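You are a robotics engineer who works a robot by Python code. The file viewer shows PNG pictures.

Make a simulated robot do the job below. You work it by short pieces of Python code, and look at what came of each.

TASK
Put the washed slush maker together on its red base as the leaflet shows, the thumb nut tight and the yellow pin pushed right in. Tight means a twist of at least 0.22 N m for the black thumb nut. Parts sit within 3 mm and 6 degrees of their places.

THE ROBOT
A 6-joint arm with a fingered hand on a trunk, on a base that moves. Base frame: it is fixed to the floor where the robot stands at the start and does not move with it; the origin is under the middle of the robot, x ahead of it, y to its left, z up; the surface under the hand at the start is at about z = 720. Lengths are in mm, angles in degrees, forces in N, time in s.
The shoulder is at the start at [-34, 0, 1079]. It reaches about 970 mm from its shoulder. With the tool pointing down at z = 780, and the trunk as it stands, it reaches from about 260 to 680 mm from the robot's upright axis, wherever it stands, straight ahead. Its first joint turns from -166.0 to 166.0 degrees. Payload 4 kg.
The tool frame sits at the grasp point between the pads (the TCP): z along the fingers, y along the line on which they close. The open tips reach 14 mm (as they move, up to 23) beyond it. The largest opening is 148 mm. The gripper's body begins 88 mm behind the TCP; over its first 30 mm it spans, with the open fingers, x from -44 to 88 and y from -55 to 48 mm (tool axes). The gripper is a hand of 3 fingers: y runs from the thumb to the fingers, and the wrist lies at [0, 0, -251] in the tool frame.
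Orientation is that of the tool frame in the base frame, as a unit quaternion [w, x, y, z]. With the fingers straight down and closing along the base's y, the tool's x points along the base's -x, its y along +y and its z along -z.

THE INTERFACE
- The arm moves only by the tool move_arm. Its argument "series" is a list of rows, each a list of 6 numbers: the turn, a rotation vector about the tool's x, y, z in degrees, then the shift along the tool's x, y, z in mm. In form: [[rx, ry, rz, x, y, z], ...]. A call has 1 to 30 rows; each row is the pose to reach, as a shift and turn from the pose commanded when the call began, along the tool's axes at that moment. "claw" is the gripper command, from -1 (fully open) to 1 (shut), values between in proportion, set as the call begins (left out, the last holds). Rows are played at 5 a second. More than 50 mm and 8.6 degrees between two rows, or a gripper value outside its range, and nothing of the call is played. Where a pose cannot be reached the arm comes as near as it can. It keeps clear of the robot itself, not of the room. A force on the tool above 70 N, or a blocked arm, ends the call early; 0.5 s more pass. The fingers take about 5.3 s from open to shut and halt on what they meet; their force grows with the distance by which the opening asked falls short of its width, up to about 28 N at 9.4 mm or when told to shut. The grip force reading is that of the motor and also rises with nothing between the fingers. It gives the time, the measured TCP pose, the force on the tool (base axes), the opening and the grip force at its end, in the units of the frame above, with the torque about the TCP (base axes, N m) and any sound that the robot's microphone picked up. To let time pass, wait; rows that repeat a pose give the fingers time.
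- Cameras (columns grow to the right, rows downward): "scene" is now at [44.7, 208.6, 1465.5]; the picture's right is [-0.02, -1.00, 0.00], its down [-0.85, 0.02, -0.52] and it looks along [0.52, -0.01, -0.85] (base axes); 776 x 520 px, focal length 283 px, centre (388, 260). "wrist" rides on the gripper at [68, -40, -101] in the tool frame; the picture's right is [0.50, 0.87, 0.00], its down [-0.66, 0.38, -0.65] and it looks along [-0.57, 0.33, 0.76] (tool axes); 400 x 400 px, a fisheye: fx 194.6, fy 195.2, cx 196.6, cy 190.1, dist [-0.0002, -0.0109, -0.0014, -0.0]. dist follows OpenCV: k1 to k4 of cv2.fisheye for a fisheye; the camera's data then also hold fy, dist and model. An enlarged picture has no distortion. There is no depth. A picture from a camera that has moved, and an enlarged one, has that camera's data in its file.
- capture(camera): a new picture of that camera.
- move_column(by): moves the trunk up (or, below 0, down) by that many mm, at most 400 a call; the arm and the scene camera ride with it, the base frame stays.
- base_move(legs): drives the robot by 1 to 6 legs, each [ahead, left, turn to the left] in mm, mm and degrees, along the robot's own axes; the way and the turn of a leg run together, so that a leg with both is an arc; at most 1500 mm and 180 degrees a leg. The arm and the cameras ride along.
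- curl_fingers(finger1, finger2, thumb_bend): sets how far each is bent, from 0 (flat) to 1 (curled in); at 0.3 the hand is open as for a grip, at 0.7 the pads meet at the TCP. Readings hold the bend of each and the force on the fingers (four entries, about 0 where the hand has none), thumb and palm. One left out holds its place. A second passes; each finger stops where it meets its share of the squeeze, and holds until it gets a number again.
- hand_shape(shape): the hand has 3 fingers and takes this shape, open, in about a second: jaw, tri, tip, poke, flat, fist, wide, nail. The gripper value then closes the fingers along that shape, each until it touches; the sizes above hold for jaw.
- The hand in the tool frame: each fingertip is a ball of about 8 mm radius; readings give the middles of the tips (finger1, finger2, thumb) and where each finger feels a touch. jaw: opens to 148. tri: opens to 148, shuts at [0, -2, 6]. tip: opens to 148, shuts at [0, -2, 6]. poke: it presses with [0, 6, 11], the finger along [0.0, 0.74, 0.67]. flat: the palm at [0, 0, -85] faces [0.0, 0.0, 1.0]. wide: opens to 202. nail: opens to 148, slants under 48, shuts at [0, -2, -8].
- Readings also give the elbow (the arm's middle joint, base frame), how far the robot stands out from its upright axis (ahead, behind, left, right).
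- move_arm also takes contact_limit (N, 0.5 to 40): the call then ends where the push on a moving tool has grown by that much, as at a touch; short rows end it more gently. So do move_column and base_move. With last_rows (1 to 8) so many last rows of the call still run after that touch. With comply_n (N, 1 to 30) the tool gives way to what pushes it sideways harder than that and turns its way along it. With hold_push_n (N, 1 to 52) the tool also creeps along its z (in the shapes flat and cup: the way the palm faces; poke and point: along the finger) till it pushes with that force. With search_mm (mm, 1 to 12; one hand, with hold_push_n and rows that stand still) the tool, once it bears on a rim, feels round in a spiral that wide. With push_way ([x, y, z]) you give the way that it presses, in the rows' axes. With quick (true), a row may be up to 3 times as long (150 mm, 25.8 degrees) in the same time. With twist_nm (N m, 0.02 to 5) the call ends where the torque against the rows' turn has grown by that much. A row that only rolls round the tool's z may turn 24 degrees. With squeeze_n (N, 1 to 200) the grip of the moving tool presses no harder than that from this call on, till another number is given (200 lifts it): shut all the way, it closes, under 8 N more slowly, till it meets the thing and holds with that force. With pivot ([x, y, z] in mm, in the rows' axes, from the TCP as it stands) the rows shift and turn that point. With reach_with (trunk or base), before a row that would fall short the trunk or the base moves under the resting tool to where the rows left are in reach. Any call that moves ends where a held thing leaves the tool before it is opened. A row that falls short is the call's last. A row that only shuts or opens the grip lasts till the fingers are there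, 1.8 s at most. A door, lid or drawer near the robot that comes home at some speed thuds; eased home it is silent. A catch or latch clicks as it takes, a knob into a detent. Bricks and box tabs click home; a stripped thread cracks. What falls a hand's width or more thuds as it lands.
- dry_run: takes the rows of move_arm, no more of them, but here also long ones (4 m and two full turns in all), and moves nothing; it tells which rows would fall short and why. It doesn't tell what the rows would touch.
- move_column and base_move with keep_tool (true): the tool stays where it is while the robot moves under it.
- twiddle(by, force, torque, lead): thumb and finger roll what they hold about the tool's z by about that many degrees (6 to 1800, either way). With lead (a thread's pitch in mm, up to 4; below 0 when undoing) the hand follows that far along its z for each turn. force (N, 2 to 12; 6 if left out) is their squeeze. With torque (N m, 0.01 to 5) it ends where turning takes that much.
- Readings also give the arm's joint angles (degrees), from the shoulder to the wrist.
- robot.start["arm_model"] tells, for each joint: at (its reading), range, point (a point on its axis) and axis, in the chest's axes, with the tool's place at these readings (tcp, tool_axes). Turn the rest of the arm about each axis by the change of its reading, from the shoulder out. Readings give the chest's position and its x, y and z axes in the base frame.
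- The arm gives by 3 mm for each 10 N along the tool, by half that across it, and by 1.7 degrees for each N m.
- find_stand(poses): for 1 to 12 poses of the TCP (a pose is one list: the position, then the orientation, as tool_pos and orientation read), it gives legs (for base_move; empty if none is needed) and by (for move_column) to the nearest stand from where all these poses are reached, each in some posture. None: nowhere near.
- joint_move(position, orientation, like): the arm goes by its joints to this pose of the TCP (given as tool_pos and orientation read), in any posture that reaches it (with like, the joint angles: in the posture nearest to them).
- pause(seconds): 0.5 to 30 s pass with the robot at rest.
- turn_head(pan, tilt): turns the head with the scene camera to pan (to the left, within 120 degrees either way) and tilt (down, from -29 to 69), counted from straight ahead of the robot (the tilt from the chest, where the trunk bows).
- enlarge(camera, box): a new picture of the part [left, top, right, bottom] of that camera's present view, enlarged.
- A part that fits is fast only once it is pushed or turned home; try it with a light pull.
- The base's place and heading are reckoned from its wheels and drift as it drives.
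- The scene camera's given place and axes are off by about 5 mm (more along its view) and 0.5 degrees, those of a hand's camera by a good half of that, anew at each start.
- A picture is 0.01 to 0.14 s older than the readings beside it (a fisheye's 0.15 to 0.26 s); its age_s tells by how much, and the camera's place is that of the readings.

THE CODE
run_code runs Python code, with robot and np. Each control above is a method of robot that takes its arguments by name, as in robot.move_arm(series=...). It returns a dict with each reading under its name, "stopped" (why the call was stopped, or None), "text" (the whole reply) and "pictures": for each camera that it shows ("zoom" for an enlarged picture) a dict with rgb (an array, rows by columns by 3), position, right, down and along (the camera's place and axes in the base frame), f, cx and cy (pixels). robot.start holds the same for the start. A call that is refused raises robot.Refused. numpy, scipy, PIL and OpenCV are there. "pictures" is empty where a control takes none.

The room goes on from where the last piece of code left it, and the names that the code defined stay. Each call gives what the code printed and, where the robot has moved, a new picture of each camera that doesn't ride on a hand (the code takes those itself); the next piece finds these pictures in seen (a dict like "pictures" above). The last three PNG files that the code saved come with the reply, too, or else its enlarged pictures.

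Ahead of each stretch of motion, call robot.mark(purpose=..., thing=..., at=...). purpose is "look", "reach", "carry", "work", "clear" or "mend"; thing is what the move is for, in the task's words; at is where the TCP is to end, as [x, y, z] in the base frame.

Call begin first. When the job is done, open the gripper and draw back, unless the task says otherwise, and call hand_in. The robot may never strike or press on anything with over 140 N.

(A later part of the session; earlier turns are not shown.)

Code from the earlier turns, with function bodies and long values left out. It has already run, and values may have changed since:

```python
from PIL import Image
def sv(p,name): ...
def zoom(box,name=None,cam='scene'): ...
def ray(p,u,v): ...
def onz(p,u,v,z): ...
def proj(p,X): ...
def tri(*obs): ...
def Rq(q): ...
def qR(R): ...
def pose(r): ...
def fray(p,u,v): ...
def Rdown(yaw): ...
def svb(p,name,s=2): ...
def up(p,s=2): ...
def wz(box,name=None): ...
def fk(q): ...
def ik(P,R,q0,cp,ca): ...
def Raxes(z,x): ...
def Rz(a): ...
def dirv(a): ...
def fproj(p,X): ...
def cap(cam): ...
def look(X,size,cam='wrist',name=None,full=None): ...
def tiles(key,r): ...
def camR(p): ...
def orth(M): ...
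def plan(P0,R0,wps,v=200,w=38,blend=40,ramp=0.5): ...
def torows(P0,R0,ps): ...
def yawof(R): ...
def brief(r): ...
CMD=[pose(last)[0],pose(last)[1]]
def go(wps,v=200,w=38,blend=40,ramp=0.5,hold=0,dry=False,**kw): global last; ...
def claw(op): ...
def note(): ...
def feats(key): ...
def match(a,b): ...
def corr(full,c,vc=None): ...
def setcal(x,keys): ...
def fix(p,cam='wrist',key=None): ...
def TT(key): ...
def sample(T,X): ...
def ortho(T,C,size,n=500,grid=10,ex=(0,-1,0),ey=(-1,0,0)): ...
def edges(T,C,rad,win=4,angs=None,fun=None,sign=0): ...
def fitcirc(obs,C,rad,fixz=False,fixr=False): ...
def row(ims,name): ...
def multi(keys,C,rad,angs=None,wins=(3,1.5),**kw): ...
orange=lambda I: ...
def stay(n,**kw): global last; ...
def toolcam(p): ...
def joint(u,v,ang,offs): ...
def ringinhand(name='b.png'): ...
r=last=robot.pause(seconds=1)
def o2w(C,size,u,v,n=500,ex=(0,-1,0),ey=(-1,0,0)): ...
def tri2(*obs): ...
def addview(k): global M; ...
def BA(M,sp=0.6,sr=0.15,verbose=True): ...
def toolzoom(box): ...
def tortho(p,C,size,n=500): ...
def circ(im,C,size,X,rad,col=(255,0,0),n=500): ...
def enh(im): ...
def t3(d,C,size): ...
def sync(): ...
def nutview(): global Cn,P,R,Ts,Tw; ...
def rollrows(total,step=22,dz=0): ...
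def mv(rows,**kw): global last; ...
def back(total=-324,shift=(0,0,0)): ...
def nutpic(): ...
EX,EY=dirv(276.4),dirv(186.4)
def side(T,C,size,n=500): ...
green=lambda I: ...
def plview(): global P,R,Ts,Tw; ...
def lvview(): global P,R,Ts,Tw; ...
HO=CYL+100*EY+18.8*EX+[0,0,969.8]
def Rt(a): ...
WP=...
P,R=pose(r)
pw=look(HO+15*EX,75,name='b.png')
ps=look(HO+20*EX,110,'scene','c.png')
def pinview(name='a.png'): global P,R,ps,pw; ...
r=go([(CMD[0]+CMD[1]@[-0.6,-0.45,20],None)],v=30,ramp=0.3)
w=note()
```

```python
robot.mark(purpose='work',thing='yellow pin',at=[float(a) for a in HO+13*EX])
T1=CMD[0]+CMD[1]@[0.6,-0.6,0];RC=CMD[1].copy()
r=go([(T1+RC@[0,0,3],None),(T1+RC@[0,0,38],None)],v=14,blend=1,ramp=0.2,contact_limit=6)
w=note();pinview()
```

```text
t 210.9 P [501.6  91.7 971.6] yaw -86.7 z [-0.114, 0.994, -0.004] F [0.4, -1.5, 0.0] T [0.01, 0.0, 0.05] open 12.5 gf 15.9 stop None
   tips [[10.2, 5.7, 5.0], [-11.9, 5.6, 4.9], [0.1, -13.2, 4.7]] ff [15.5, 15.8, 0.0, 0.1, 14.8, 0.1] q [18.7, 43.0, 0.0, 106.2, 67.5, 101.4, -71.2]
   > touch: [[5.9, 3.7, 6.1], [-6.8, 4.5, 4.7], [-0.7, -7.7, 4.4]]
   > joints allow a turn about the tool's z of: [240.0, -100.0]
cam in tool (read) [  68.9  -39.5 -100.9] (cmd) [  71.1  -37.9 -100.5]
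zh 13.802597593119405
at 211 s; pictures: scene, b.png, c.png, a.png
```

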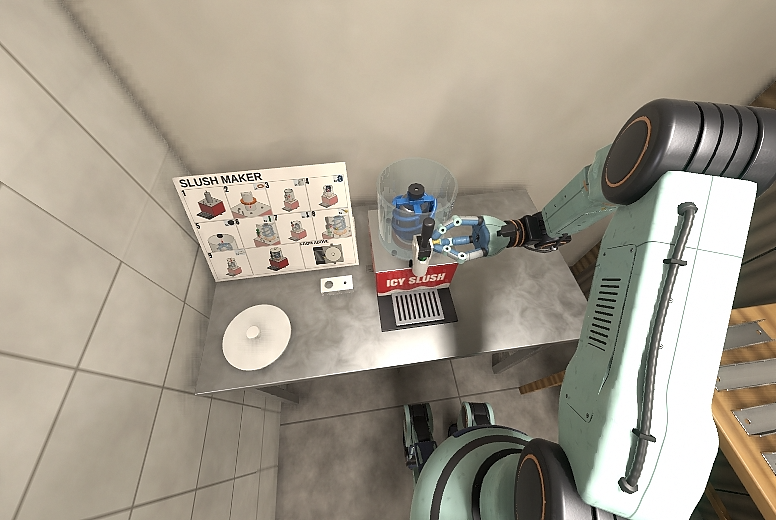

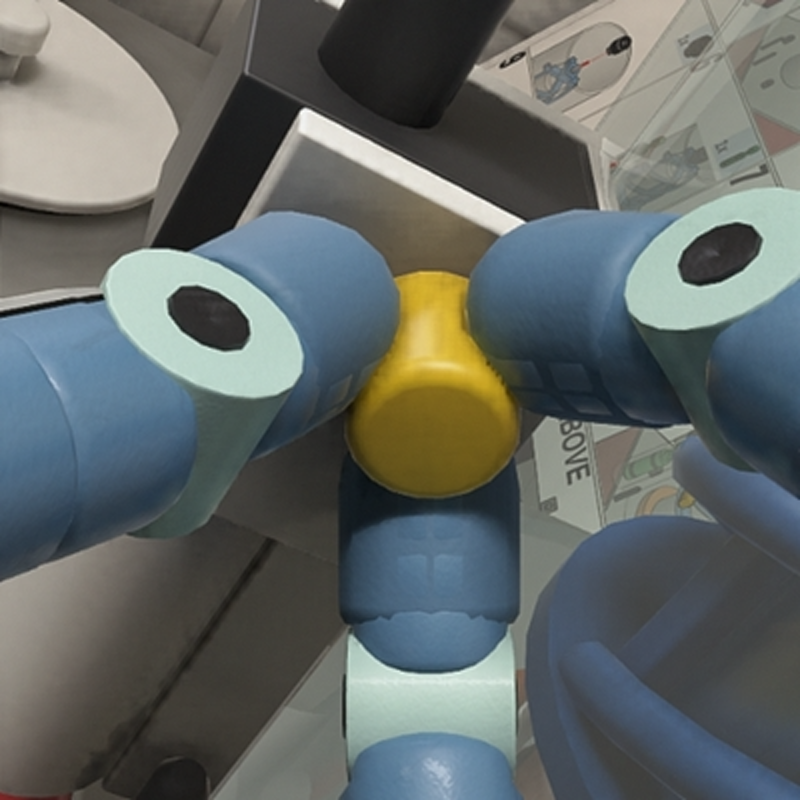

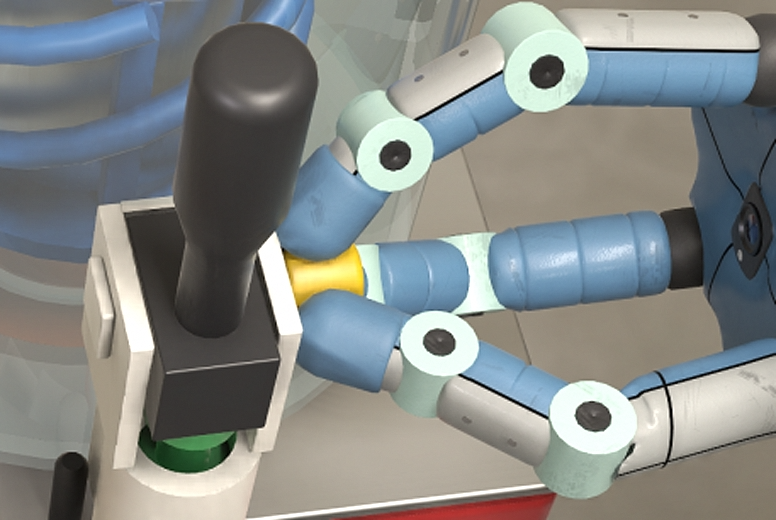

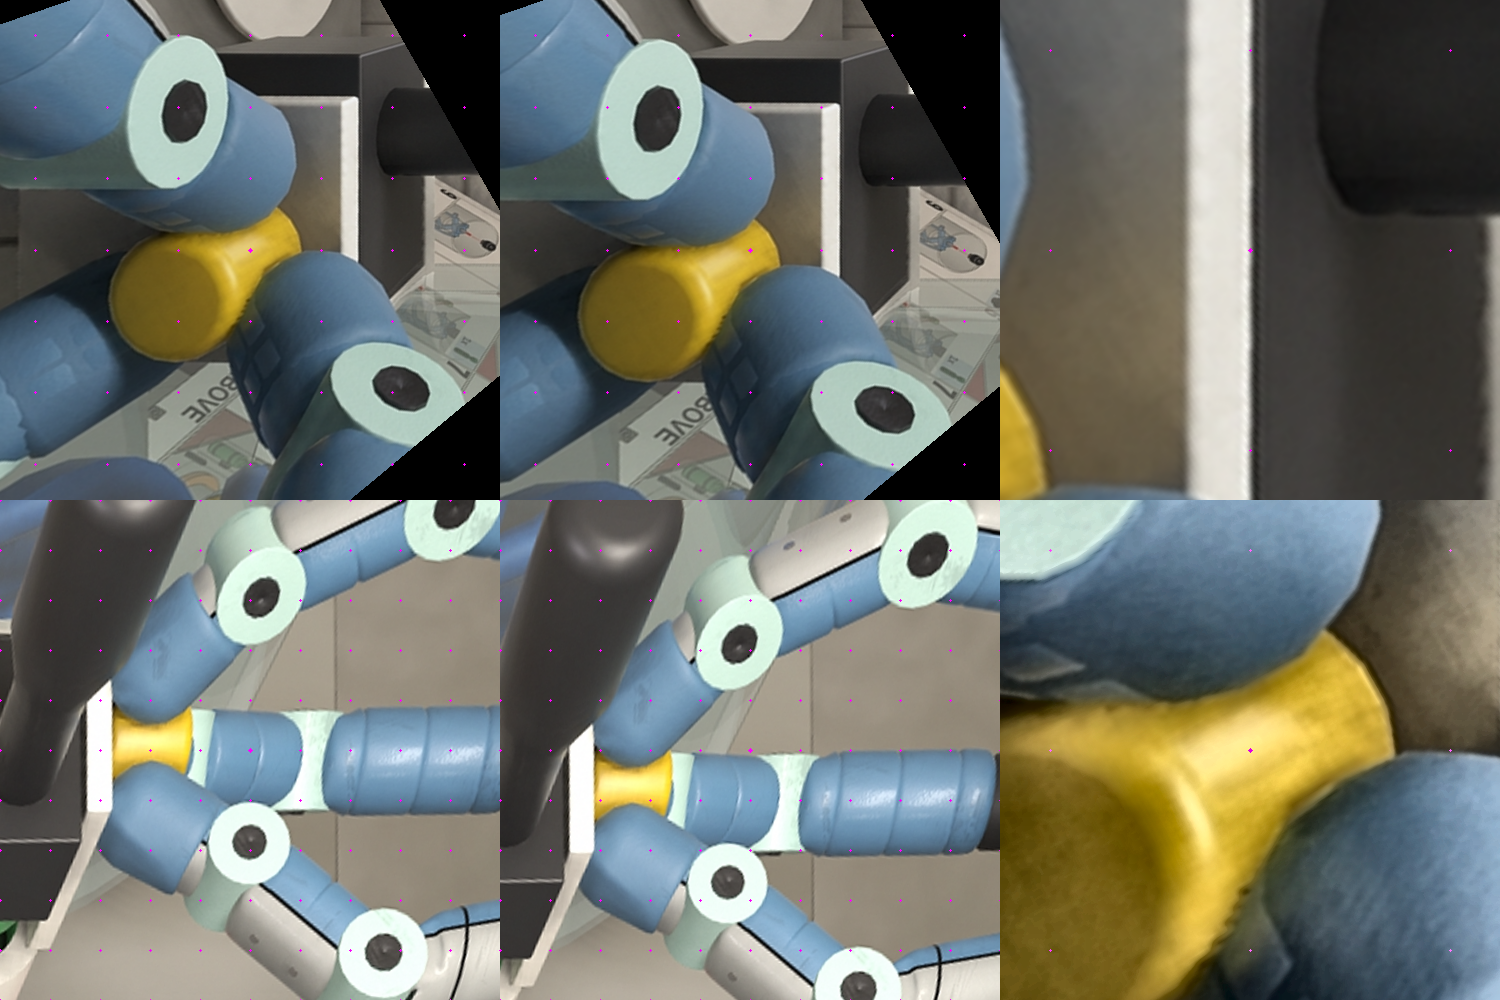

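```python
r=stay(1,claw=claw(22))
r=go([(CMD[0]+RC@[0,0,-4.7],None)],v=20,ramp=0.15)
r=stay(1,claw=1,squeeze_n=22)
w=note();pinview()
```

```text
t 212.2 P [501.3  91.9 971.6] yaw -86.7 z [-0.116, 0.993, -0.002] F [-1.5, -0.5, -0.2] T [-0.01, 0.0, -0.02] open 21.2 gf 0.0 stop None
   tips [[14.7, 7.2, 6.0], [-16.6, 7.5, 4.7], [-0.5, -17.4, 5.3]] ff [1.1, 0.8, 0.0, 0.0, 0.1, 0.0] q [18.7, 42.9, 0.0, 106.2, 67.5, 101.4, -71.2]
   > mean force: [-0.86, -0.89, 0.2]
   > touch: [[30.2, 23.5, -3.9], [-30.2, 24.2, -4.6], -]
   > joints allow a turn about the tool's z of: [240.0, -100.0]
t 213.1 P [502.   87.7 972.4] yaw -86.7 z [-0.114, 0.993, -0.002] F [0.8, -0.3, -0.7] T [0.01, 0.05, 0.0] open 20.9 gf 0.0 stop None
   tips [[16.3, 9.0, 5.7], [-15.9, 10.0, 5.7], [-0.5, -17.4, 5.3]] ff [0.0, 0.1, 0.0, 0.1, 0.0, 0.0] q [19.1, 43.1, 0.0, 105.9, 67.2, 101.7, -71.1]
   > joints allow a turn about the tool's z of: [240.0, -100.0]
t 214.3 P [502.   87.7 972.4] yaw -86.7 z [-0.114, 0.993, -0.002] F [-0.1, -0.4, 0.1] T [0.03, -0.02, 0.0] open 12.1 gf 15.3 stop None
   tips [[9.7, 5.9, 4.9], [-10.3, 6.7, 5.7], [0.3, -13.5, 4.5]] ff [12.8, 14.1, 0.1, 0.0, 14.4, 0.1] q [19.1, 43.1, 0.0, 105.9, 67.2, 101.7, -71.1]
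   > mean force: [-0.08, 0.2, 0.28]
   > touch: [[4.8, 3.4, 5.2], [-8.0, 4.1, 5.8], [0.1, -7.9, 5.0]]
   > joints allow a turn about the tool's z of: [240.0, -100.0]
cam in tool (read) [  68.5  -39.5 -101.1] (cmd) [  71.3  -37.9 -100.2]
zh 17.82024858370279
at 214 s; pictures: scene, b.png, c.png, a.png
```

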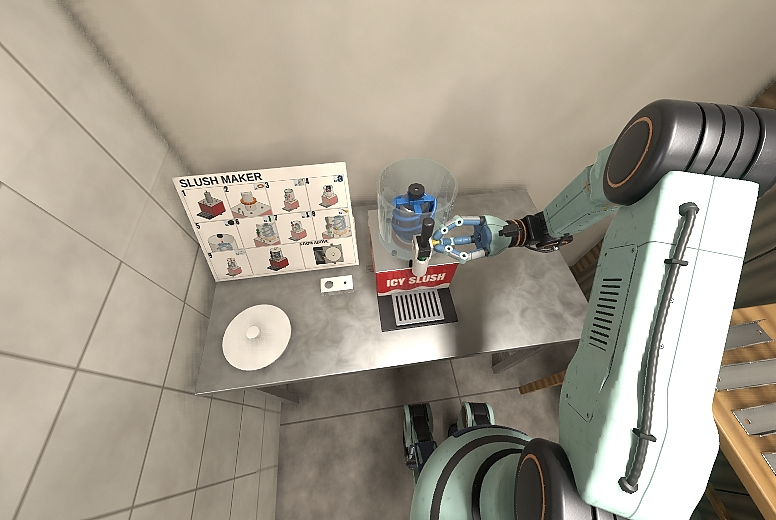

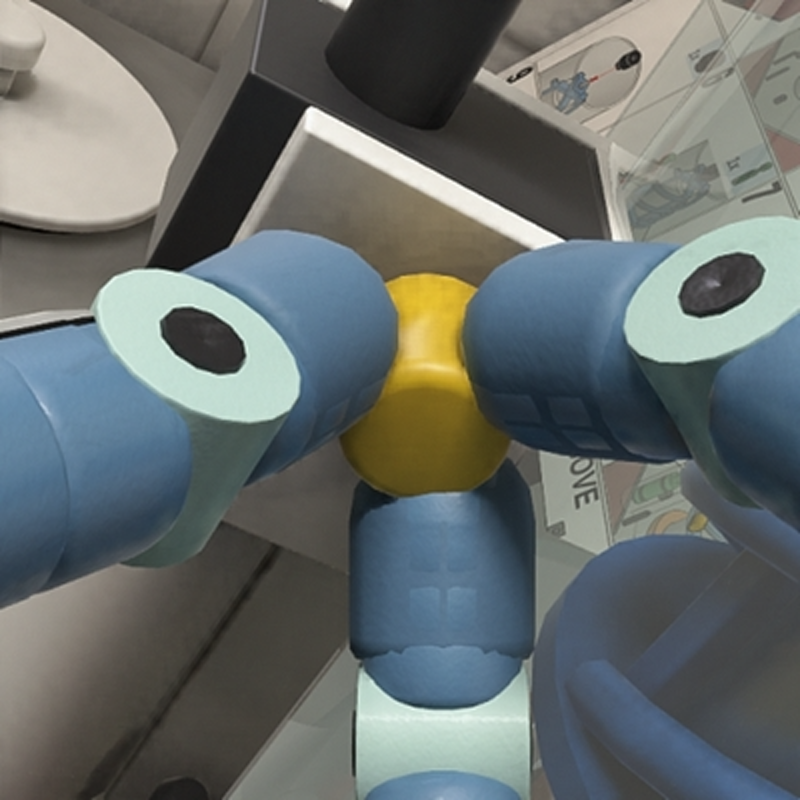

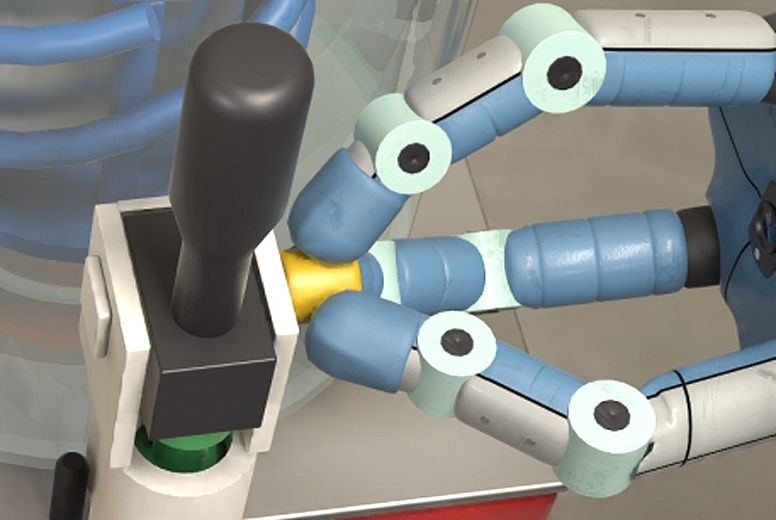

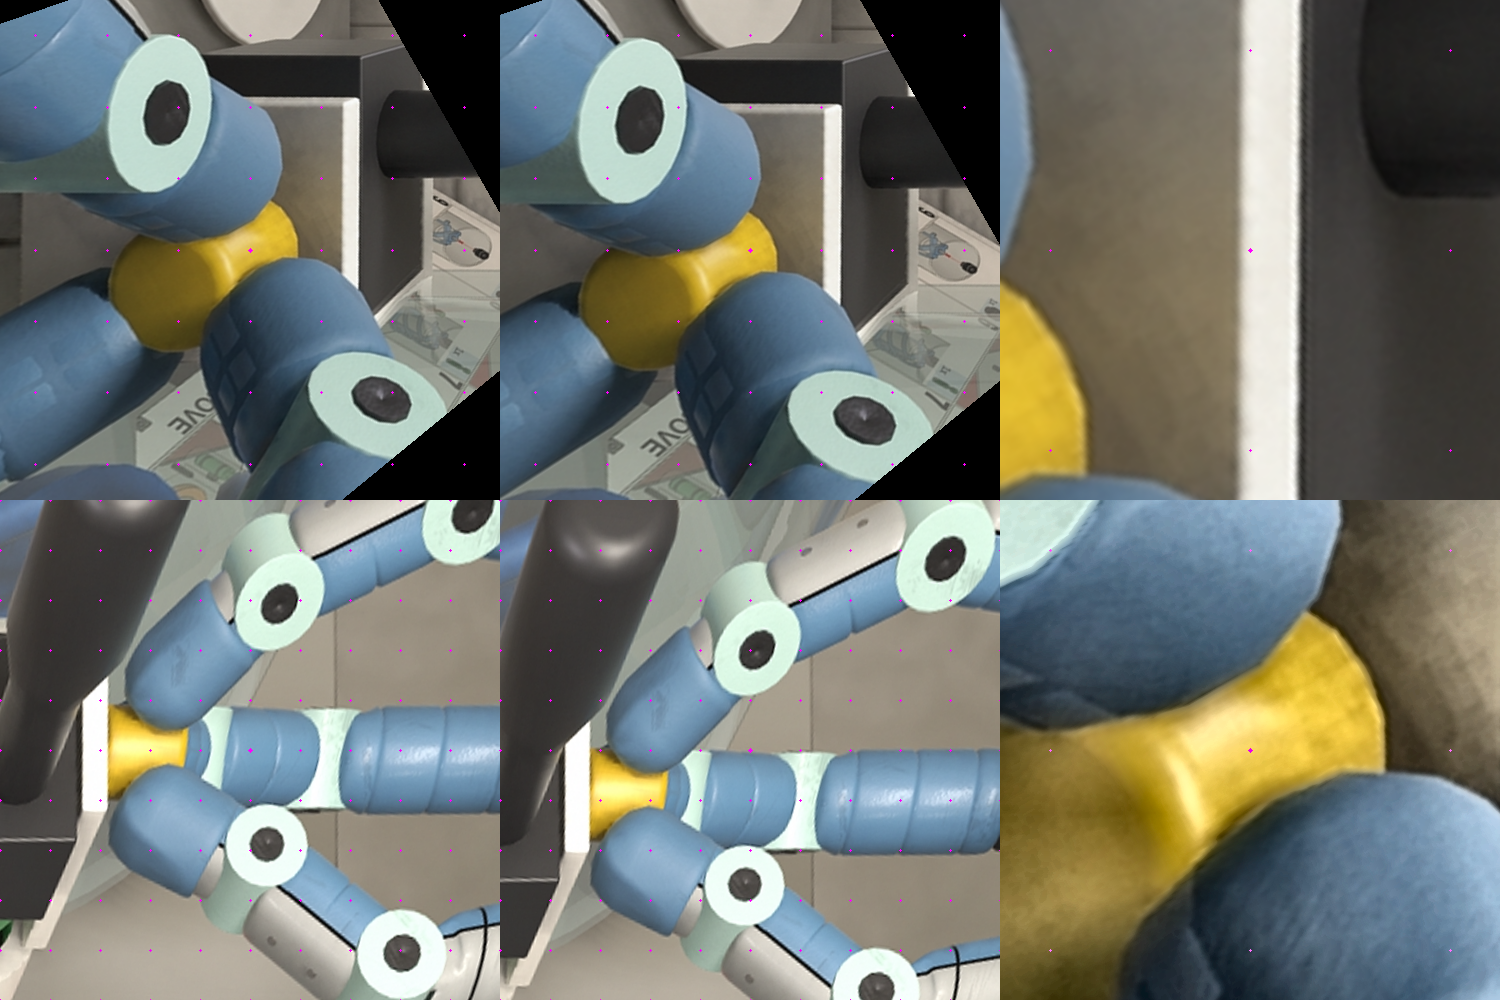

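```python
C0=CMD[0].copy()
r=go([(C0+RC@[0,-0.3,9],None)],v=6,ramp=0.2,contact_limit=9)
w=note();pinview()
```

```text
t 217.1 P [501.6  91.7 971.6] yaw -68.4 z [-0.111, 0.994, -0.003] F [0.0, -4.0, -0.4] T [-0.02, 0.0, -0.01] open 13.5 gf 22.5 stop stopped in row 9: the force on the tool changed by as much as was asked; the commanded pose now lies on the row's line, as far along as the tool got
   tips [[8.9, 5.0, 4.4], [-9.3, 6.8, 4.5], [0.3, -13.5, 4.5]] ff [18.6, 22.2, 0.1, 0.0, 22.6, 0.0] q [18.7, 42.9, 0.0, 106.3, 67.5, 101.3, -71.2]
   > touch: [[4.9, 3.5, 4.4], [-6.8, 3.5, 4.9], [0.3, -8.2, 5.4]]
   > joints allow a turn about the tool's z of: [240.0, -100.0]
   > stopped in row 9: the force on the tool changed by as much as was asked; the commanded pose now lies on the row's line, as far along as the tool got
cam in tool (read) [  69.1  -40.  -100. ] (cmd) [  69.1  -40.  -100. ]
zh 13.799967958273
at 217 s; pictures: scene, b.png, c.png, a.png
```

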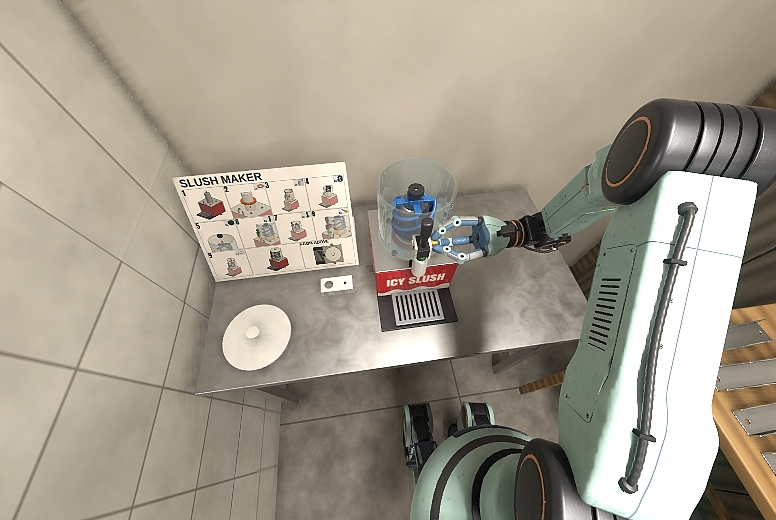

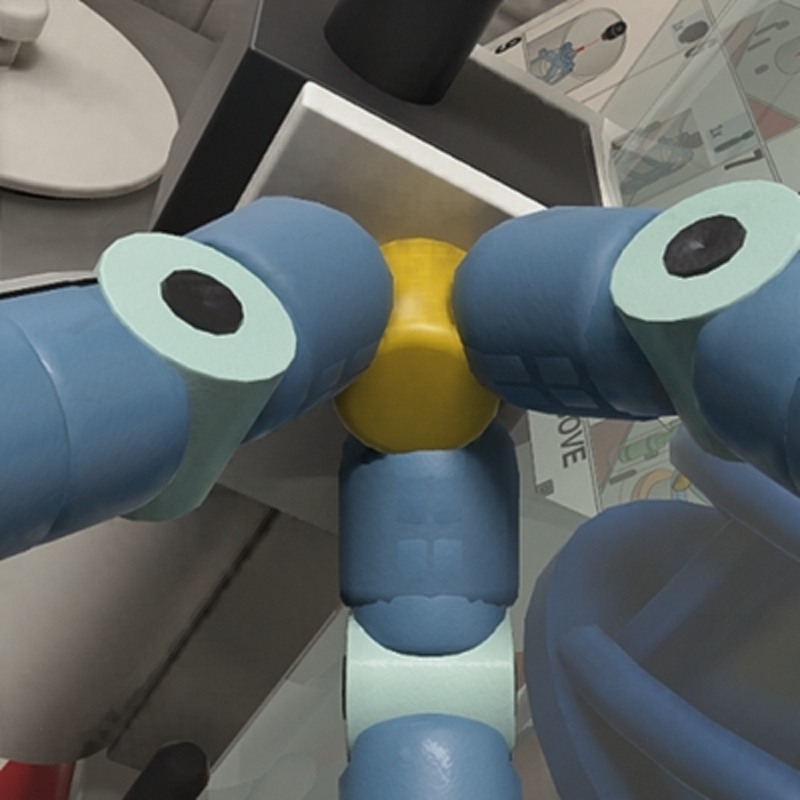

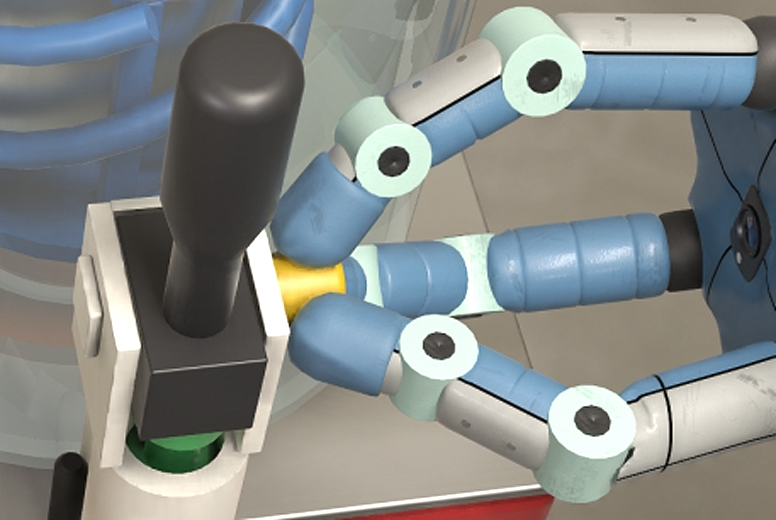

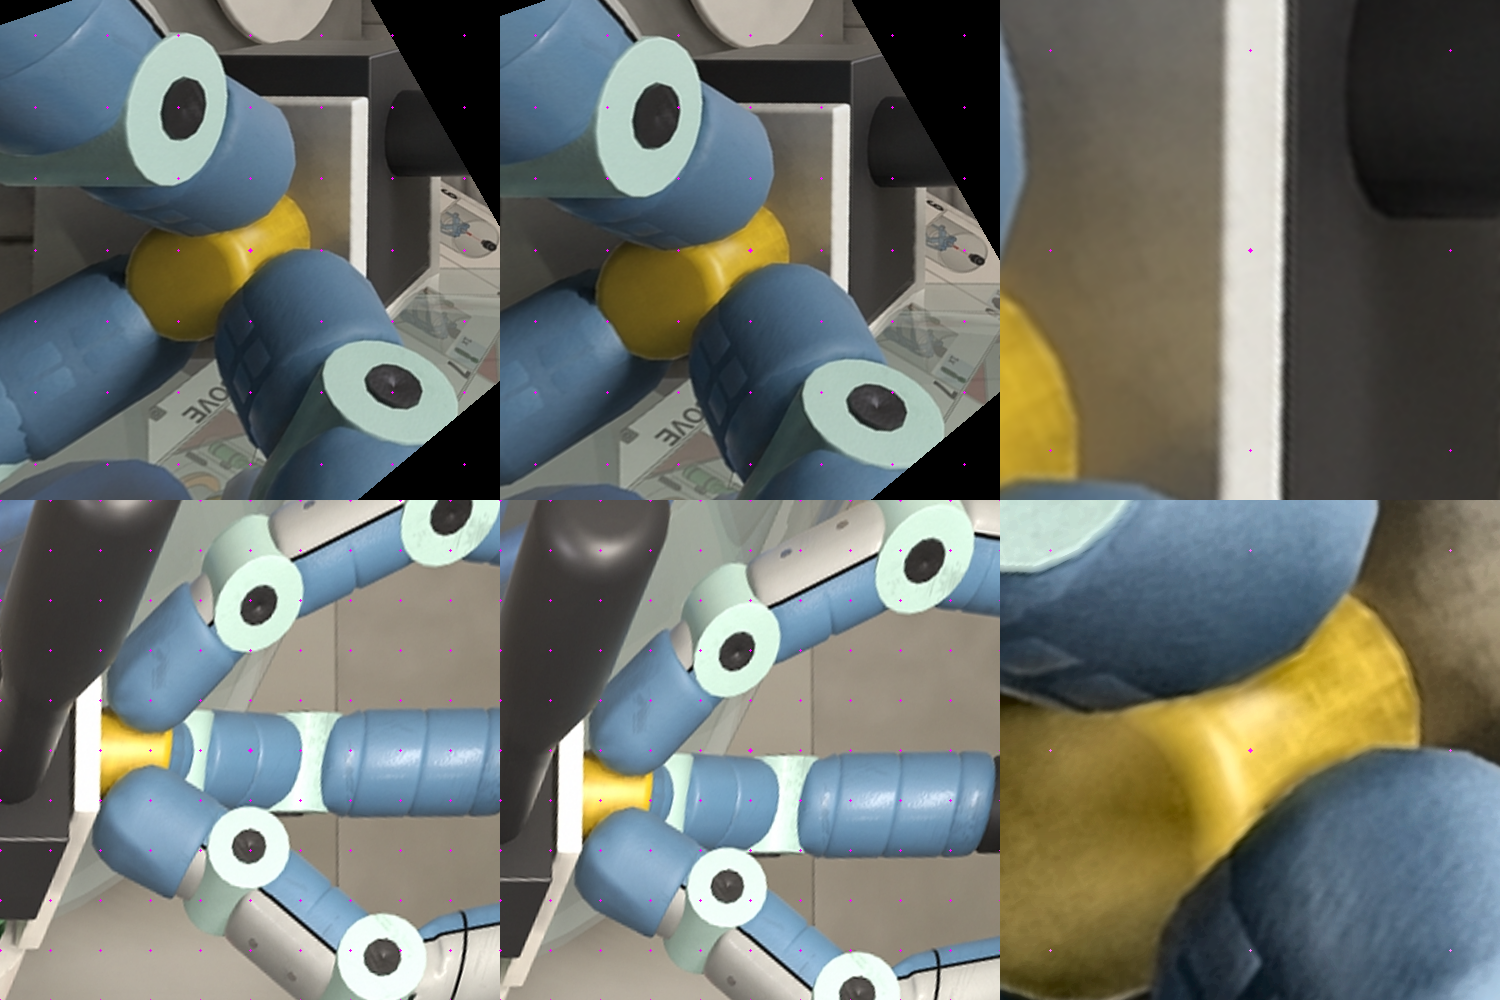

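```python
r=mv([[0,0,0,0,0,-1.2],[0,0,0,0,0,-2.5],[0,0,0,0,0,-3.6]],contact_limit=8)
w=note();pinview()
```

```text
t 218.1 P [500.6  89.8 971. ] yaw -68.3 z [-0.115, 0.993, -0.003] F [0.3, -0.1, -0.2] T [-0.01, -0.01, -0.02] open 13.0 gf 21.9 stop None
   tips [[8.9, 5.0, 4.4], [-11.3, 6.2, 5.8], [0.3, -13.5, 4.5]] ff [17.6, 20.8, 0.1, 0.1, 22.2, 0.1] q [19.0, 43.0, 0.0, 106.2, 67.3, 101.5, -71.2]
   > touch: [[4.2, 3.0, 5.0], [-8.2, 3.2, 4.6], [0.1, -8.6, 4.9]]
   > joints allow a turn about the tool's z of: [240.0, -100.0]
cam in tool (read) [  69.1  -38.2 -101.5] (cmd) [  69.1  -38.2 -101.5]
zh 15.572086372596747
at 218 s; pictures: scene, b.png, c.png, a.png
```

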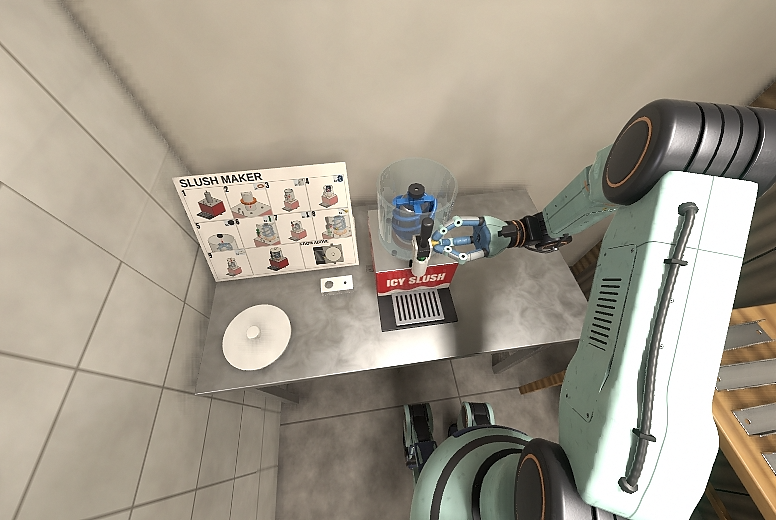

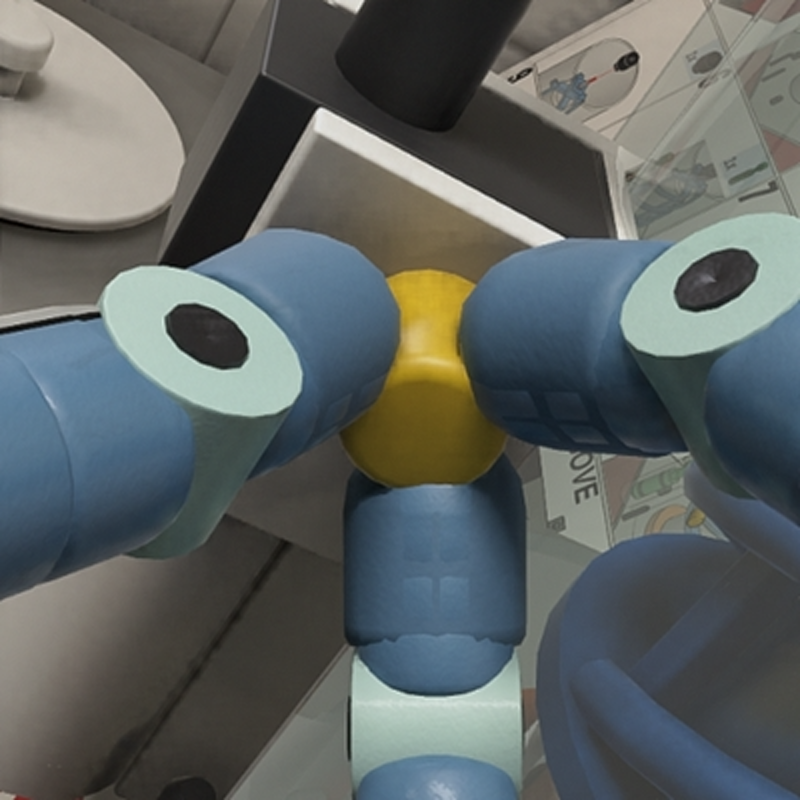

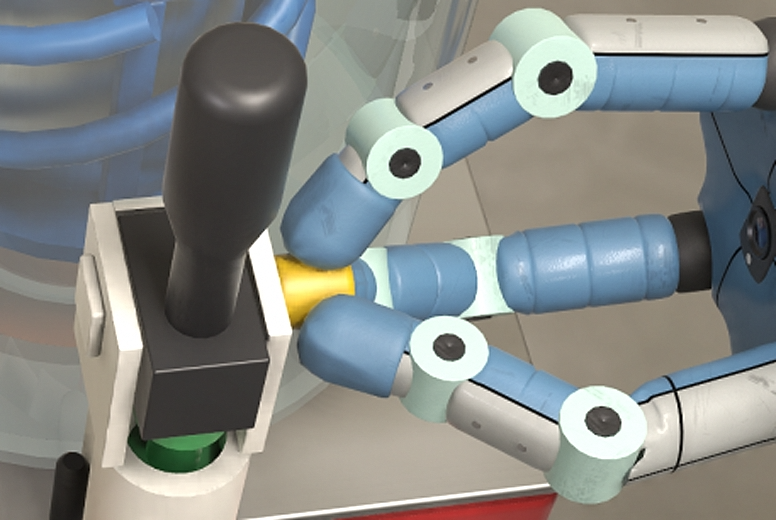

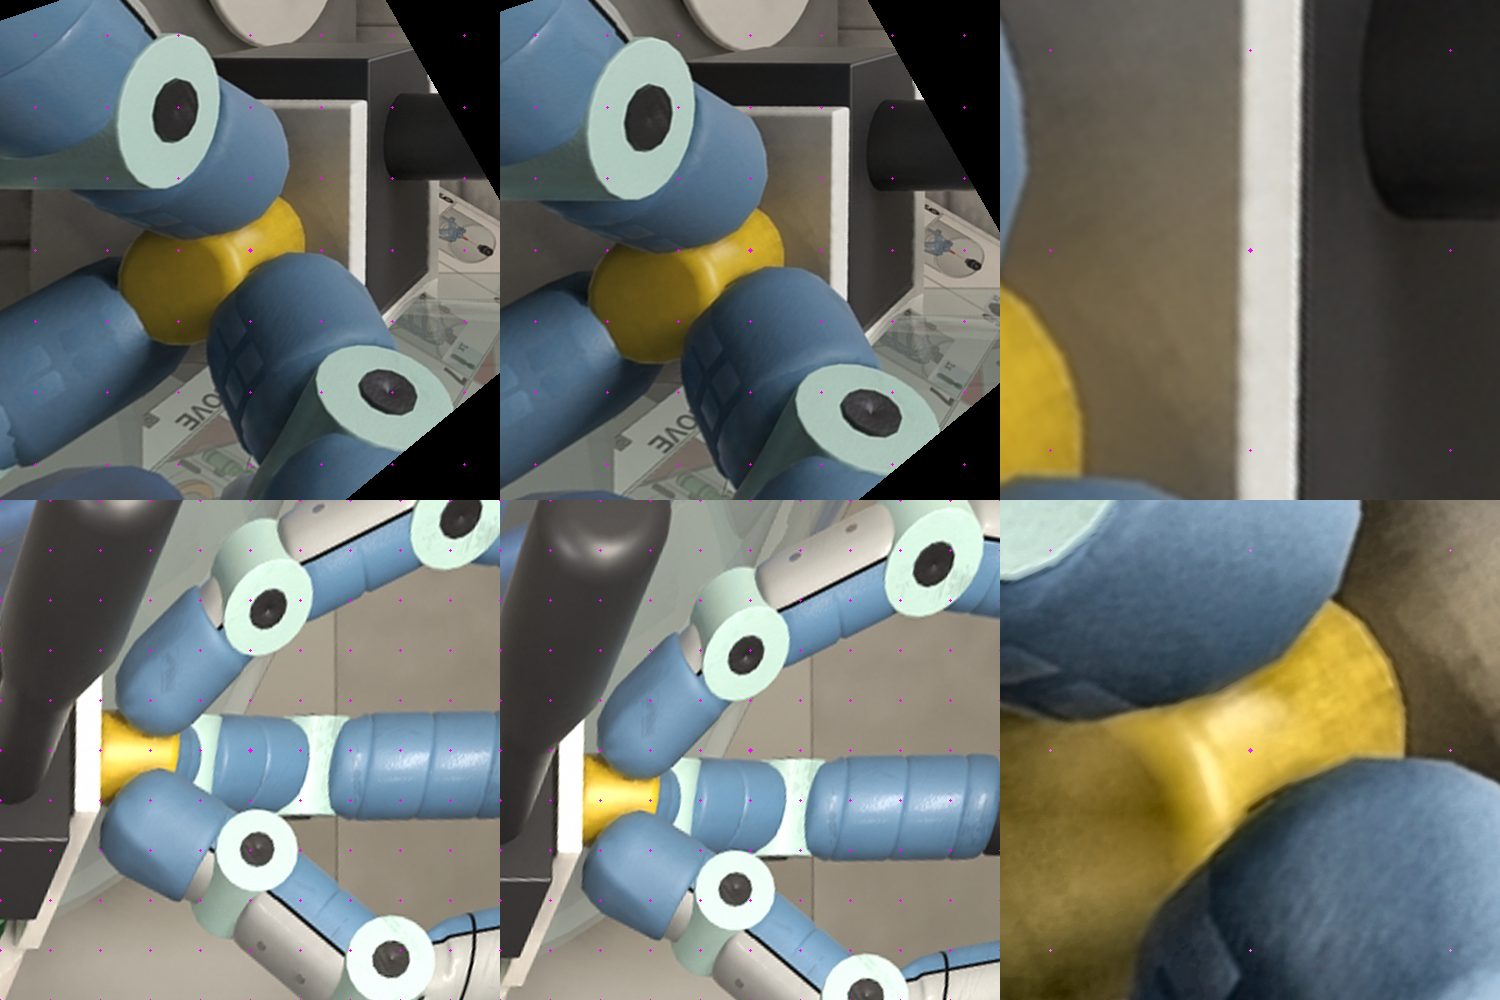

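```python
def gapview():
    p=fix(look(HO+5*EX,90,'scene','c.png'),'scene')
    return np.concatenate([ortho([p],HO,60,ex=EX,ey=EY),ortho([p],HO-15*EX+[0,0,12.7],60,ex=EX,ey=EY)],0)
g0=gapview()
r=mv([[0,0,0,0,0,1.2],[0,0,0,0,0,2.2],[0,0,0,0,0,3.0],[0,0,0,0,0,3.0],[0,0,0,0,0,3.0]]);g1=gapview()
row([g0,g1],'a.png')
```

```text
t 219.1 P [501.7  90.7 971.5] yaw -68.3 z [-0.115, 0.993, -0.003] F [0.0, -1.8, 0.1] T [-0.02, -0.04, -0.03] open 13.0 gf 21.9 stop None
   tips [[8.9, 5.0, 4.4], [-11.3, 6.2, 5.8], [0.3, -13.5, 4.5]] ff [17.7, 20.8, 0.0, 0.1, 22.8, 0.0] q [18.7, 43.0, 0.0, 106.2, 67.5, 101.4, -71.2]
   > mean force: [-0.01, -1.97, 0.41]
   > touch: [[4.8, 3.2, 4.8], [-8.0, 3.0, 5.2], [0.3, -8.0, 4.6]]
   > joints allow a turn about the tool's z of: [240.0, -100.0]
at 219 s; pictures: scene, c.png, a.png
```

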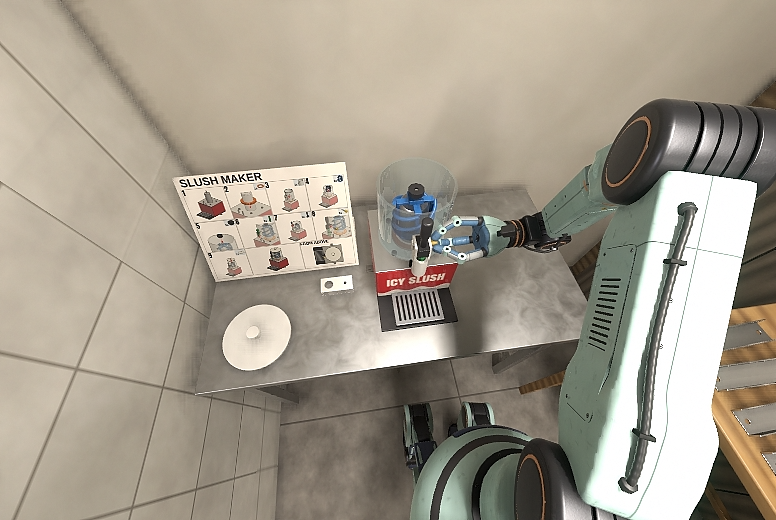

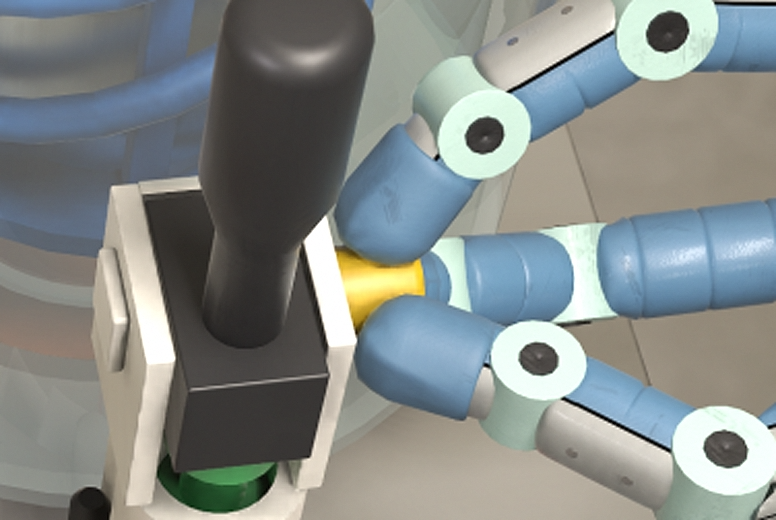

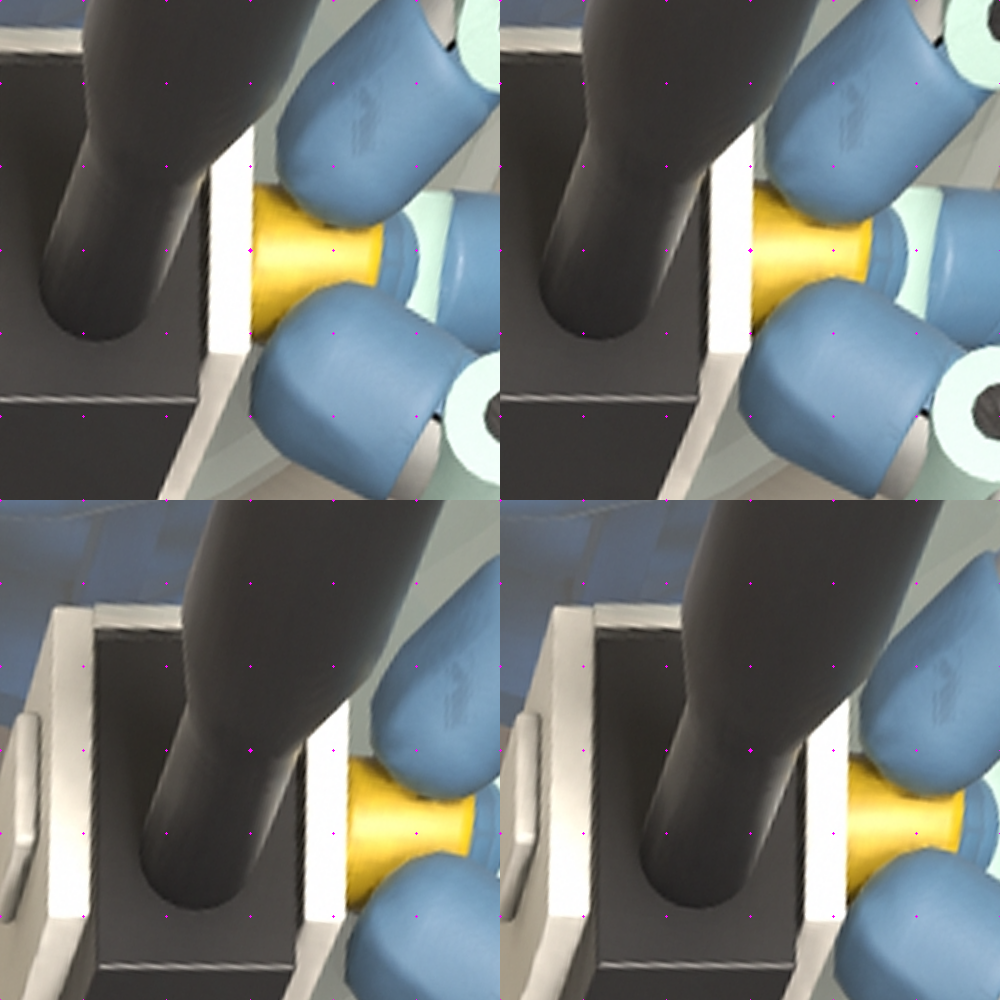

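```python
robot.mark(purpose='work',thing='clear bowl',at=[501.7,88.5,971.5])
r=mv([[0,0,0,1.5,0,0],[0,0,0,3,0,0],[0,0,0,3,0,-1.2],[0,0,0,3,0,-2.5],[0,0,0,3,0,-3.7],[0,0,0,3,0,-3.7]]);g2=gapview()
row([g1,g2],'a.png')
```

```text
t 220.8 P [502.5  89.4 974.3] yaw -86.7 z [-0.114, 0.993, -0.006] F [0.4, 0.4, -2.9] T [-0.08, -0.02, -0.03] open 13.1 gf 21.7 stop None
   tips [[8.5, 4.9, 4.2], [-11.4, 6.2, 5.0], [0.3, -13.5, 4.5]] ff [16.1, 22.3, 0.1, 0.0, 22.7, 0.1] q [19.0, 42.7, 0.0, 106.0, 67.3, 101.6, -70.8]
   > touch: [[5.7, 3.1, 4.8], [-7.9, 3.2, 4.6], [-0.8, -9.1, 5.2]]
   > joints allow a turn about the tool's z of: [240.0, -100.0]
at 221 s; pictures: scene, c.png, a.png
```

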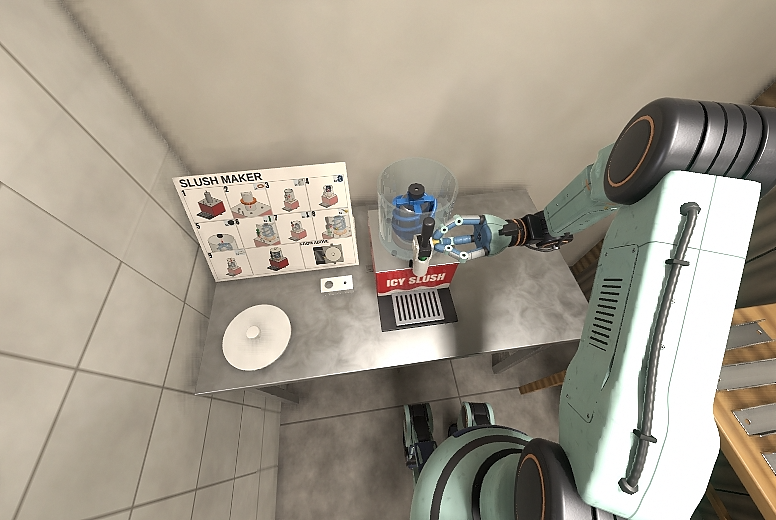

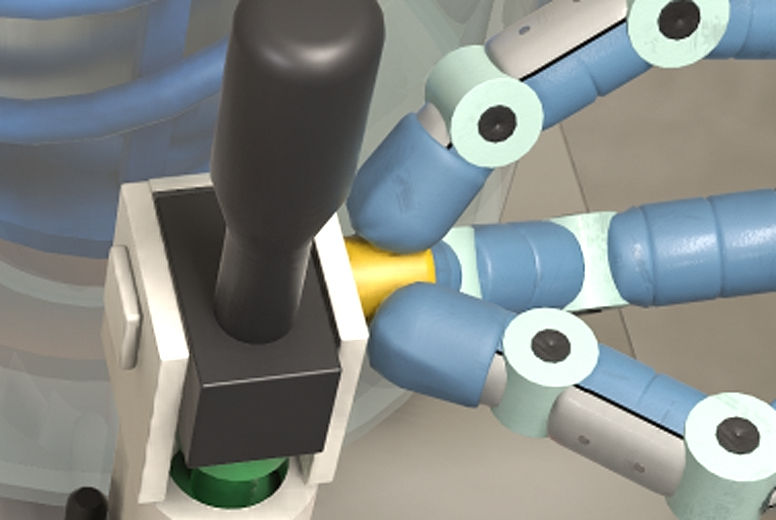

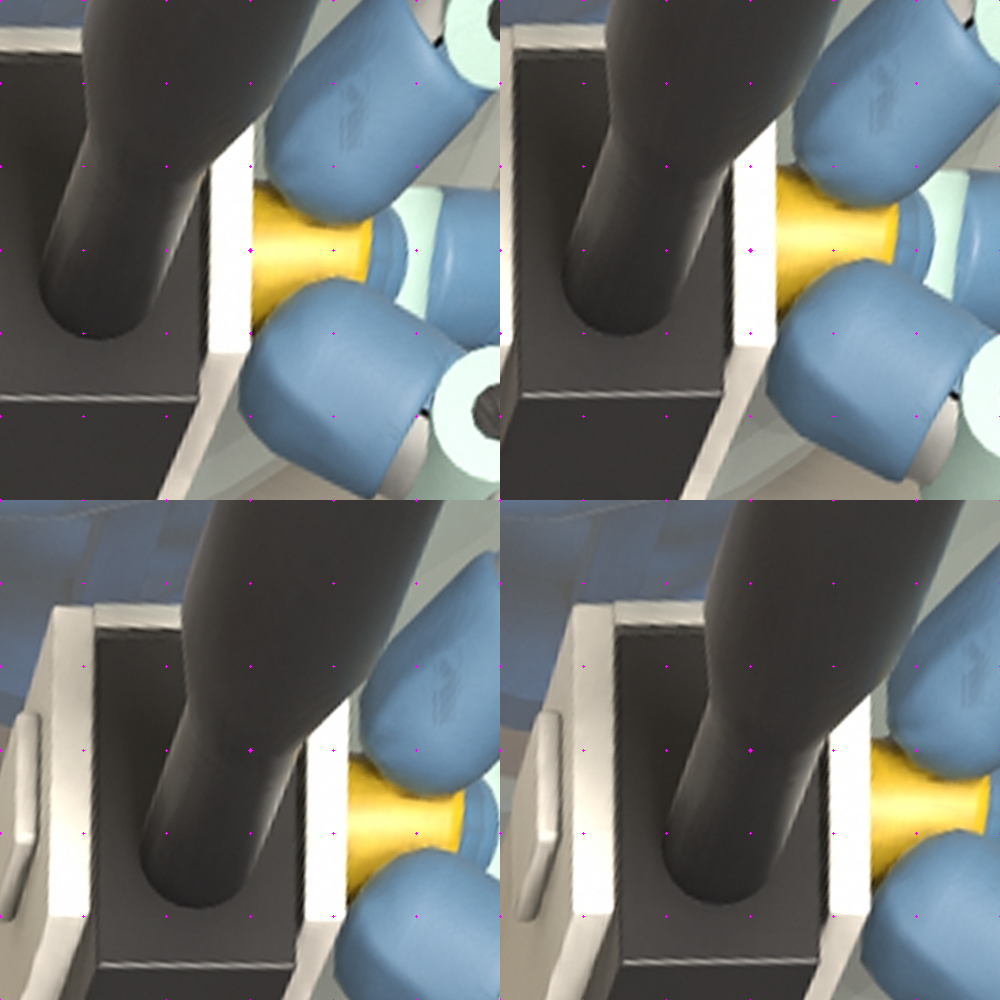

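```python
r=mv([[0,0,0,-1.3,0,0.3],[0,0,0,-2.5,0,0.6]]);g3=gapview()
robot.mark(purpose='clear',thing='yellow pin',at=[505,60,972])
r=mv([[0]*6],claw=claw(19.5));g4=gapview()
r=mv([[0,0,0,0,0,-3],[0,0,0,0,0,-9],[0,0,0,0,0,-17],[0,0,0,0,-2,-25],[0,0,0,0,-4,-30]]);g5=gapview()
row([g3,g4,g5],'a.png');w=note();look(HO+5*EX,70,name='b.png');
```

```text
t 221.7 P [501.8  89.7 972.1] yaw -86.7 z [-0.114, 0.994, -0.004] F [-0.6, -0.5, -1.2] T [0.01, -0.04, 0.02] open 13.1 gf 22.1 stop None
   tips [[8.5, 4.9, 4.2], [-11.4, 6.2, 5.0], [0.3, -13.5, 4.5]] ff [17.7, 20.7, 0.0, 0.0, 23.4, 0.0] q [19.0, 43.0, 0.0, 106.0, 67.3, 101.6, -71.1]
   > touch: [[4.7, 2.2, 5.4], [-8.5, 3.8, 5.4], [0.5, -9.1, 4.6]]
   > joints allow a turn about the tool's z of: [240.0, -100.0]
t 222.4 P [501.8  89.7 972.1] yaw -68.3 z [-0.115, 0.993, -0.003] F [0.1, 0.0, 0.2] T [0.03, -0.02, -0.02] open 18.0 gf 0.1 stop None
   tips [[12.0, 7.2, 4.8], [-14.6, 6.8, 4.9], [0.0, -17.6, 4.7]] ff [0.1, 0.2, 0.0, 0.0, 0.1, 0.0] q [19.0, 43.0, 0.0, 106.0, 67.3, 101.6, -71.1]
   > mean force: [0.13, -0.47, 0.01]
   > joints allow a turn about the tool's z of: [240.0, -100.0]
t 223.7 P [499.8  58.9 972.7] yaw -86.7 z [-0.114, 0.994, -0.004] F [0.0, -0.3, -0.4] T [-0.01, -0.03, 0.01] open 17.6 gf 0.1 stop None
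   tips [[12.0, 7.2, 4.8], [-14.6, 6.8, 4.9], [-0.1, -16.2, 5.4]] ff [0.2, 0.4, 0.0, 0.0, 0.3, 0.2] q [22.2, 43.9, 0.0, 104.1, 64.6, 103.5, -70.8]
   > touch: [-, [-8.9, 3.2, 6.0], -]
   > joints allow a turn about the tool's z of: [240.0, -100.0]
cam in tool (read) [  68.1  -38.6 -100.6] (cmd) [  68.1  -38.6 -100.6]
at 224 s; pictures: scene, c.png, a.png, b.png
```

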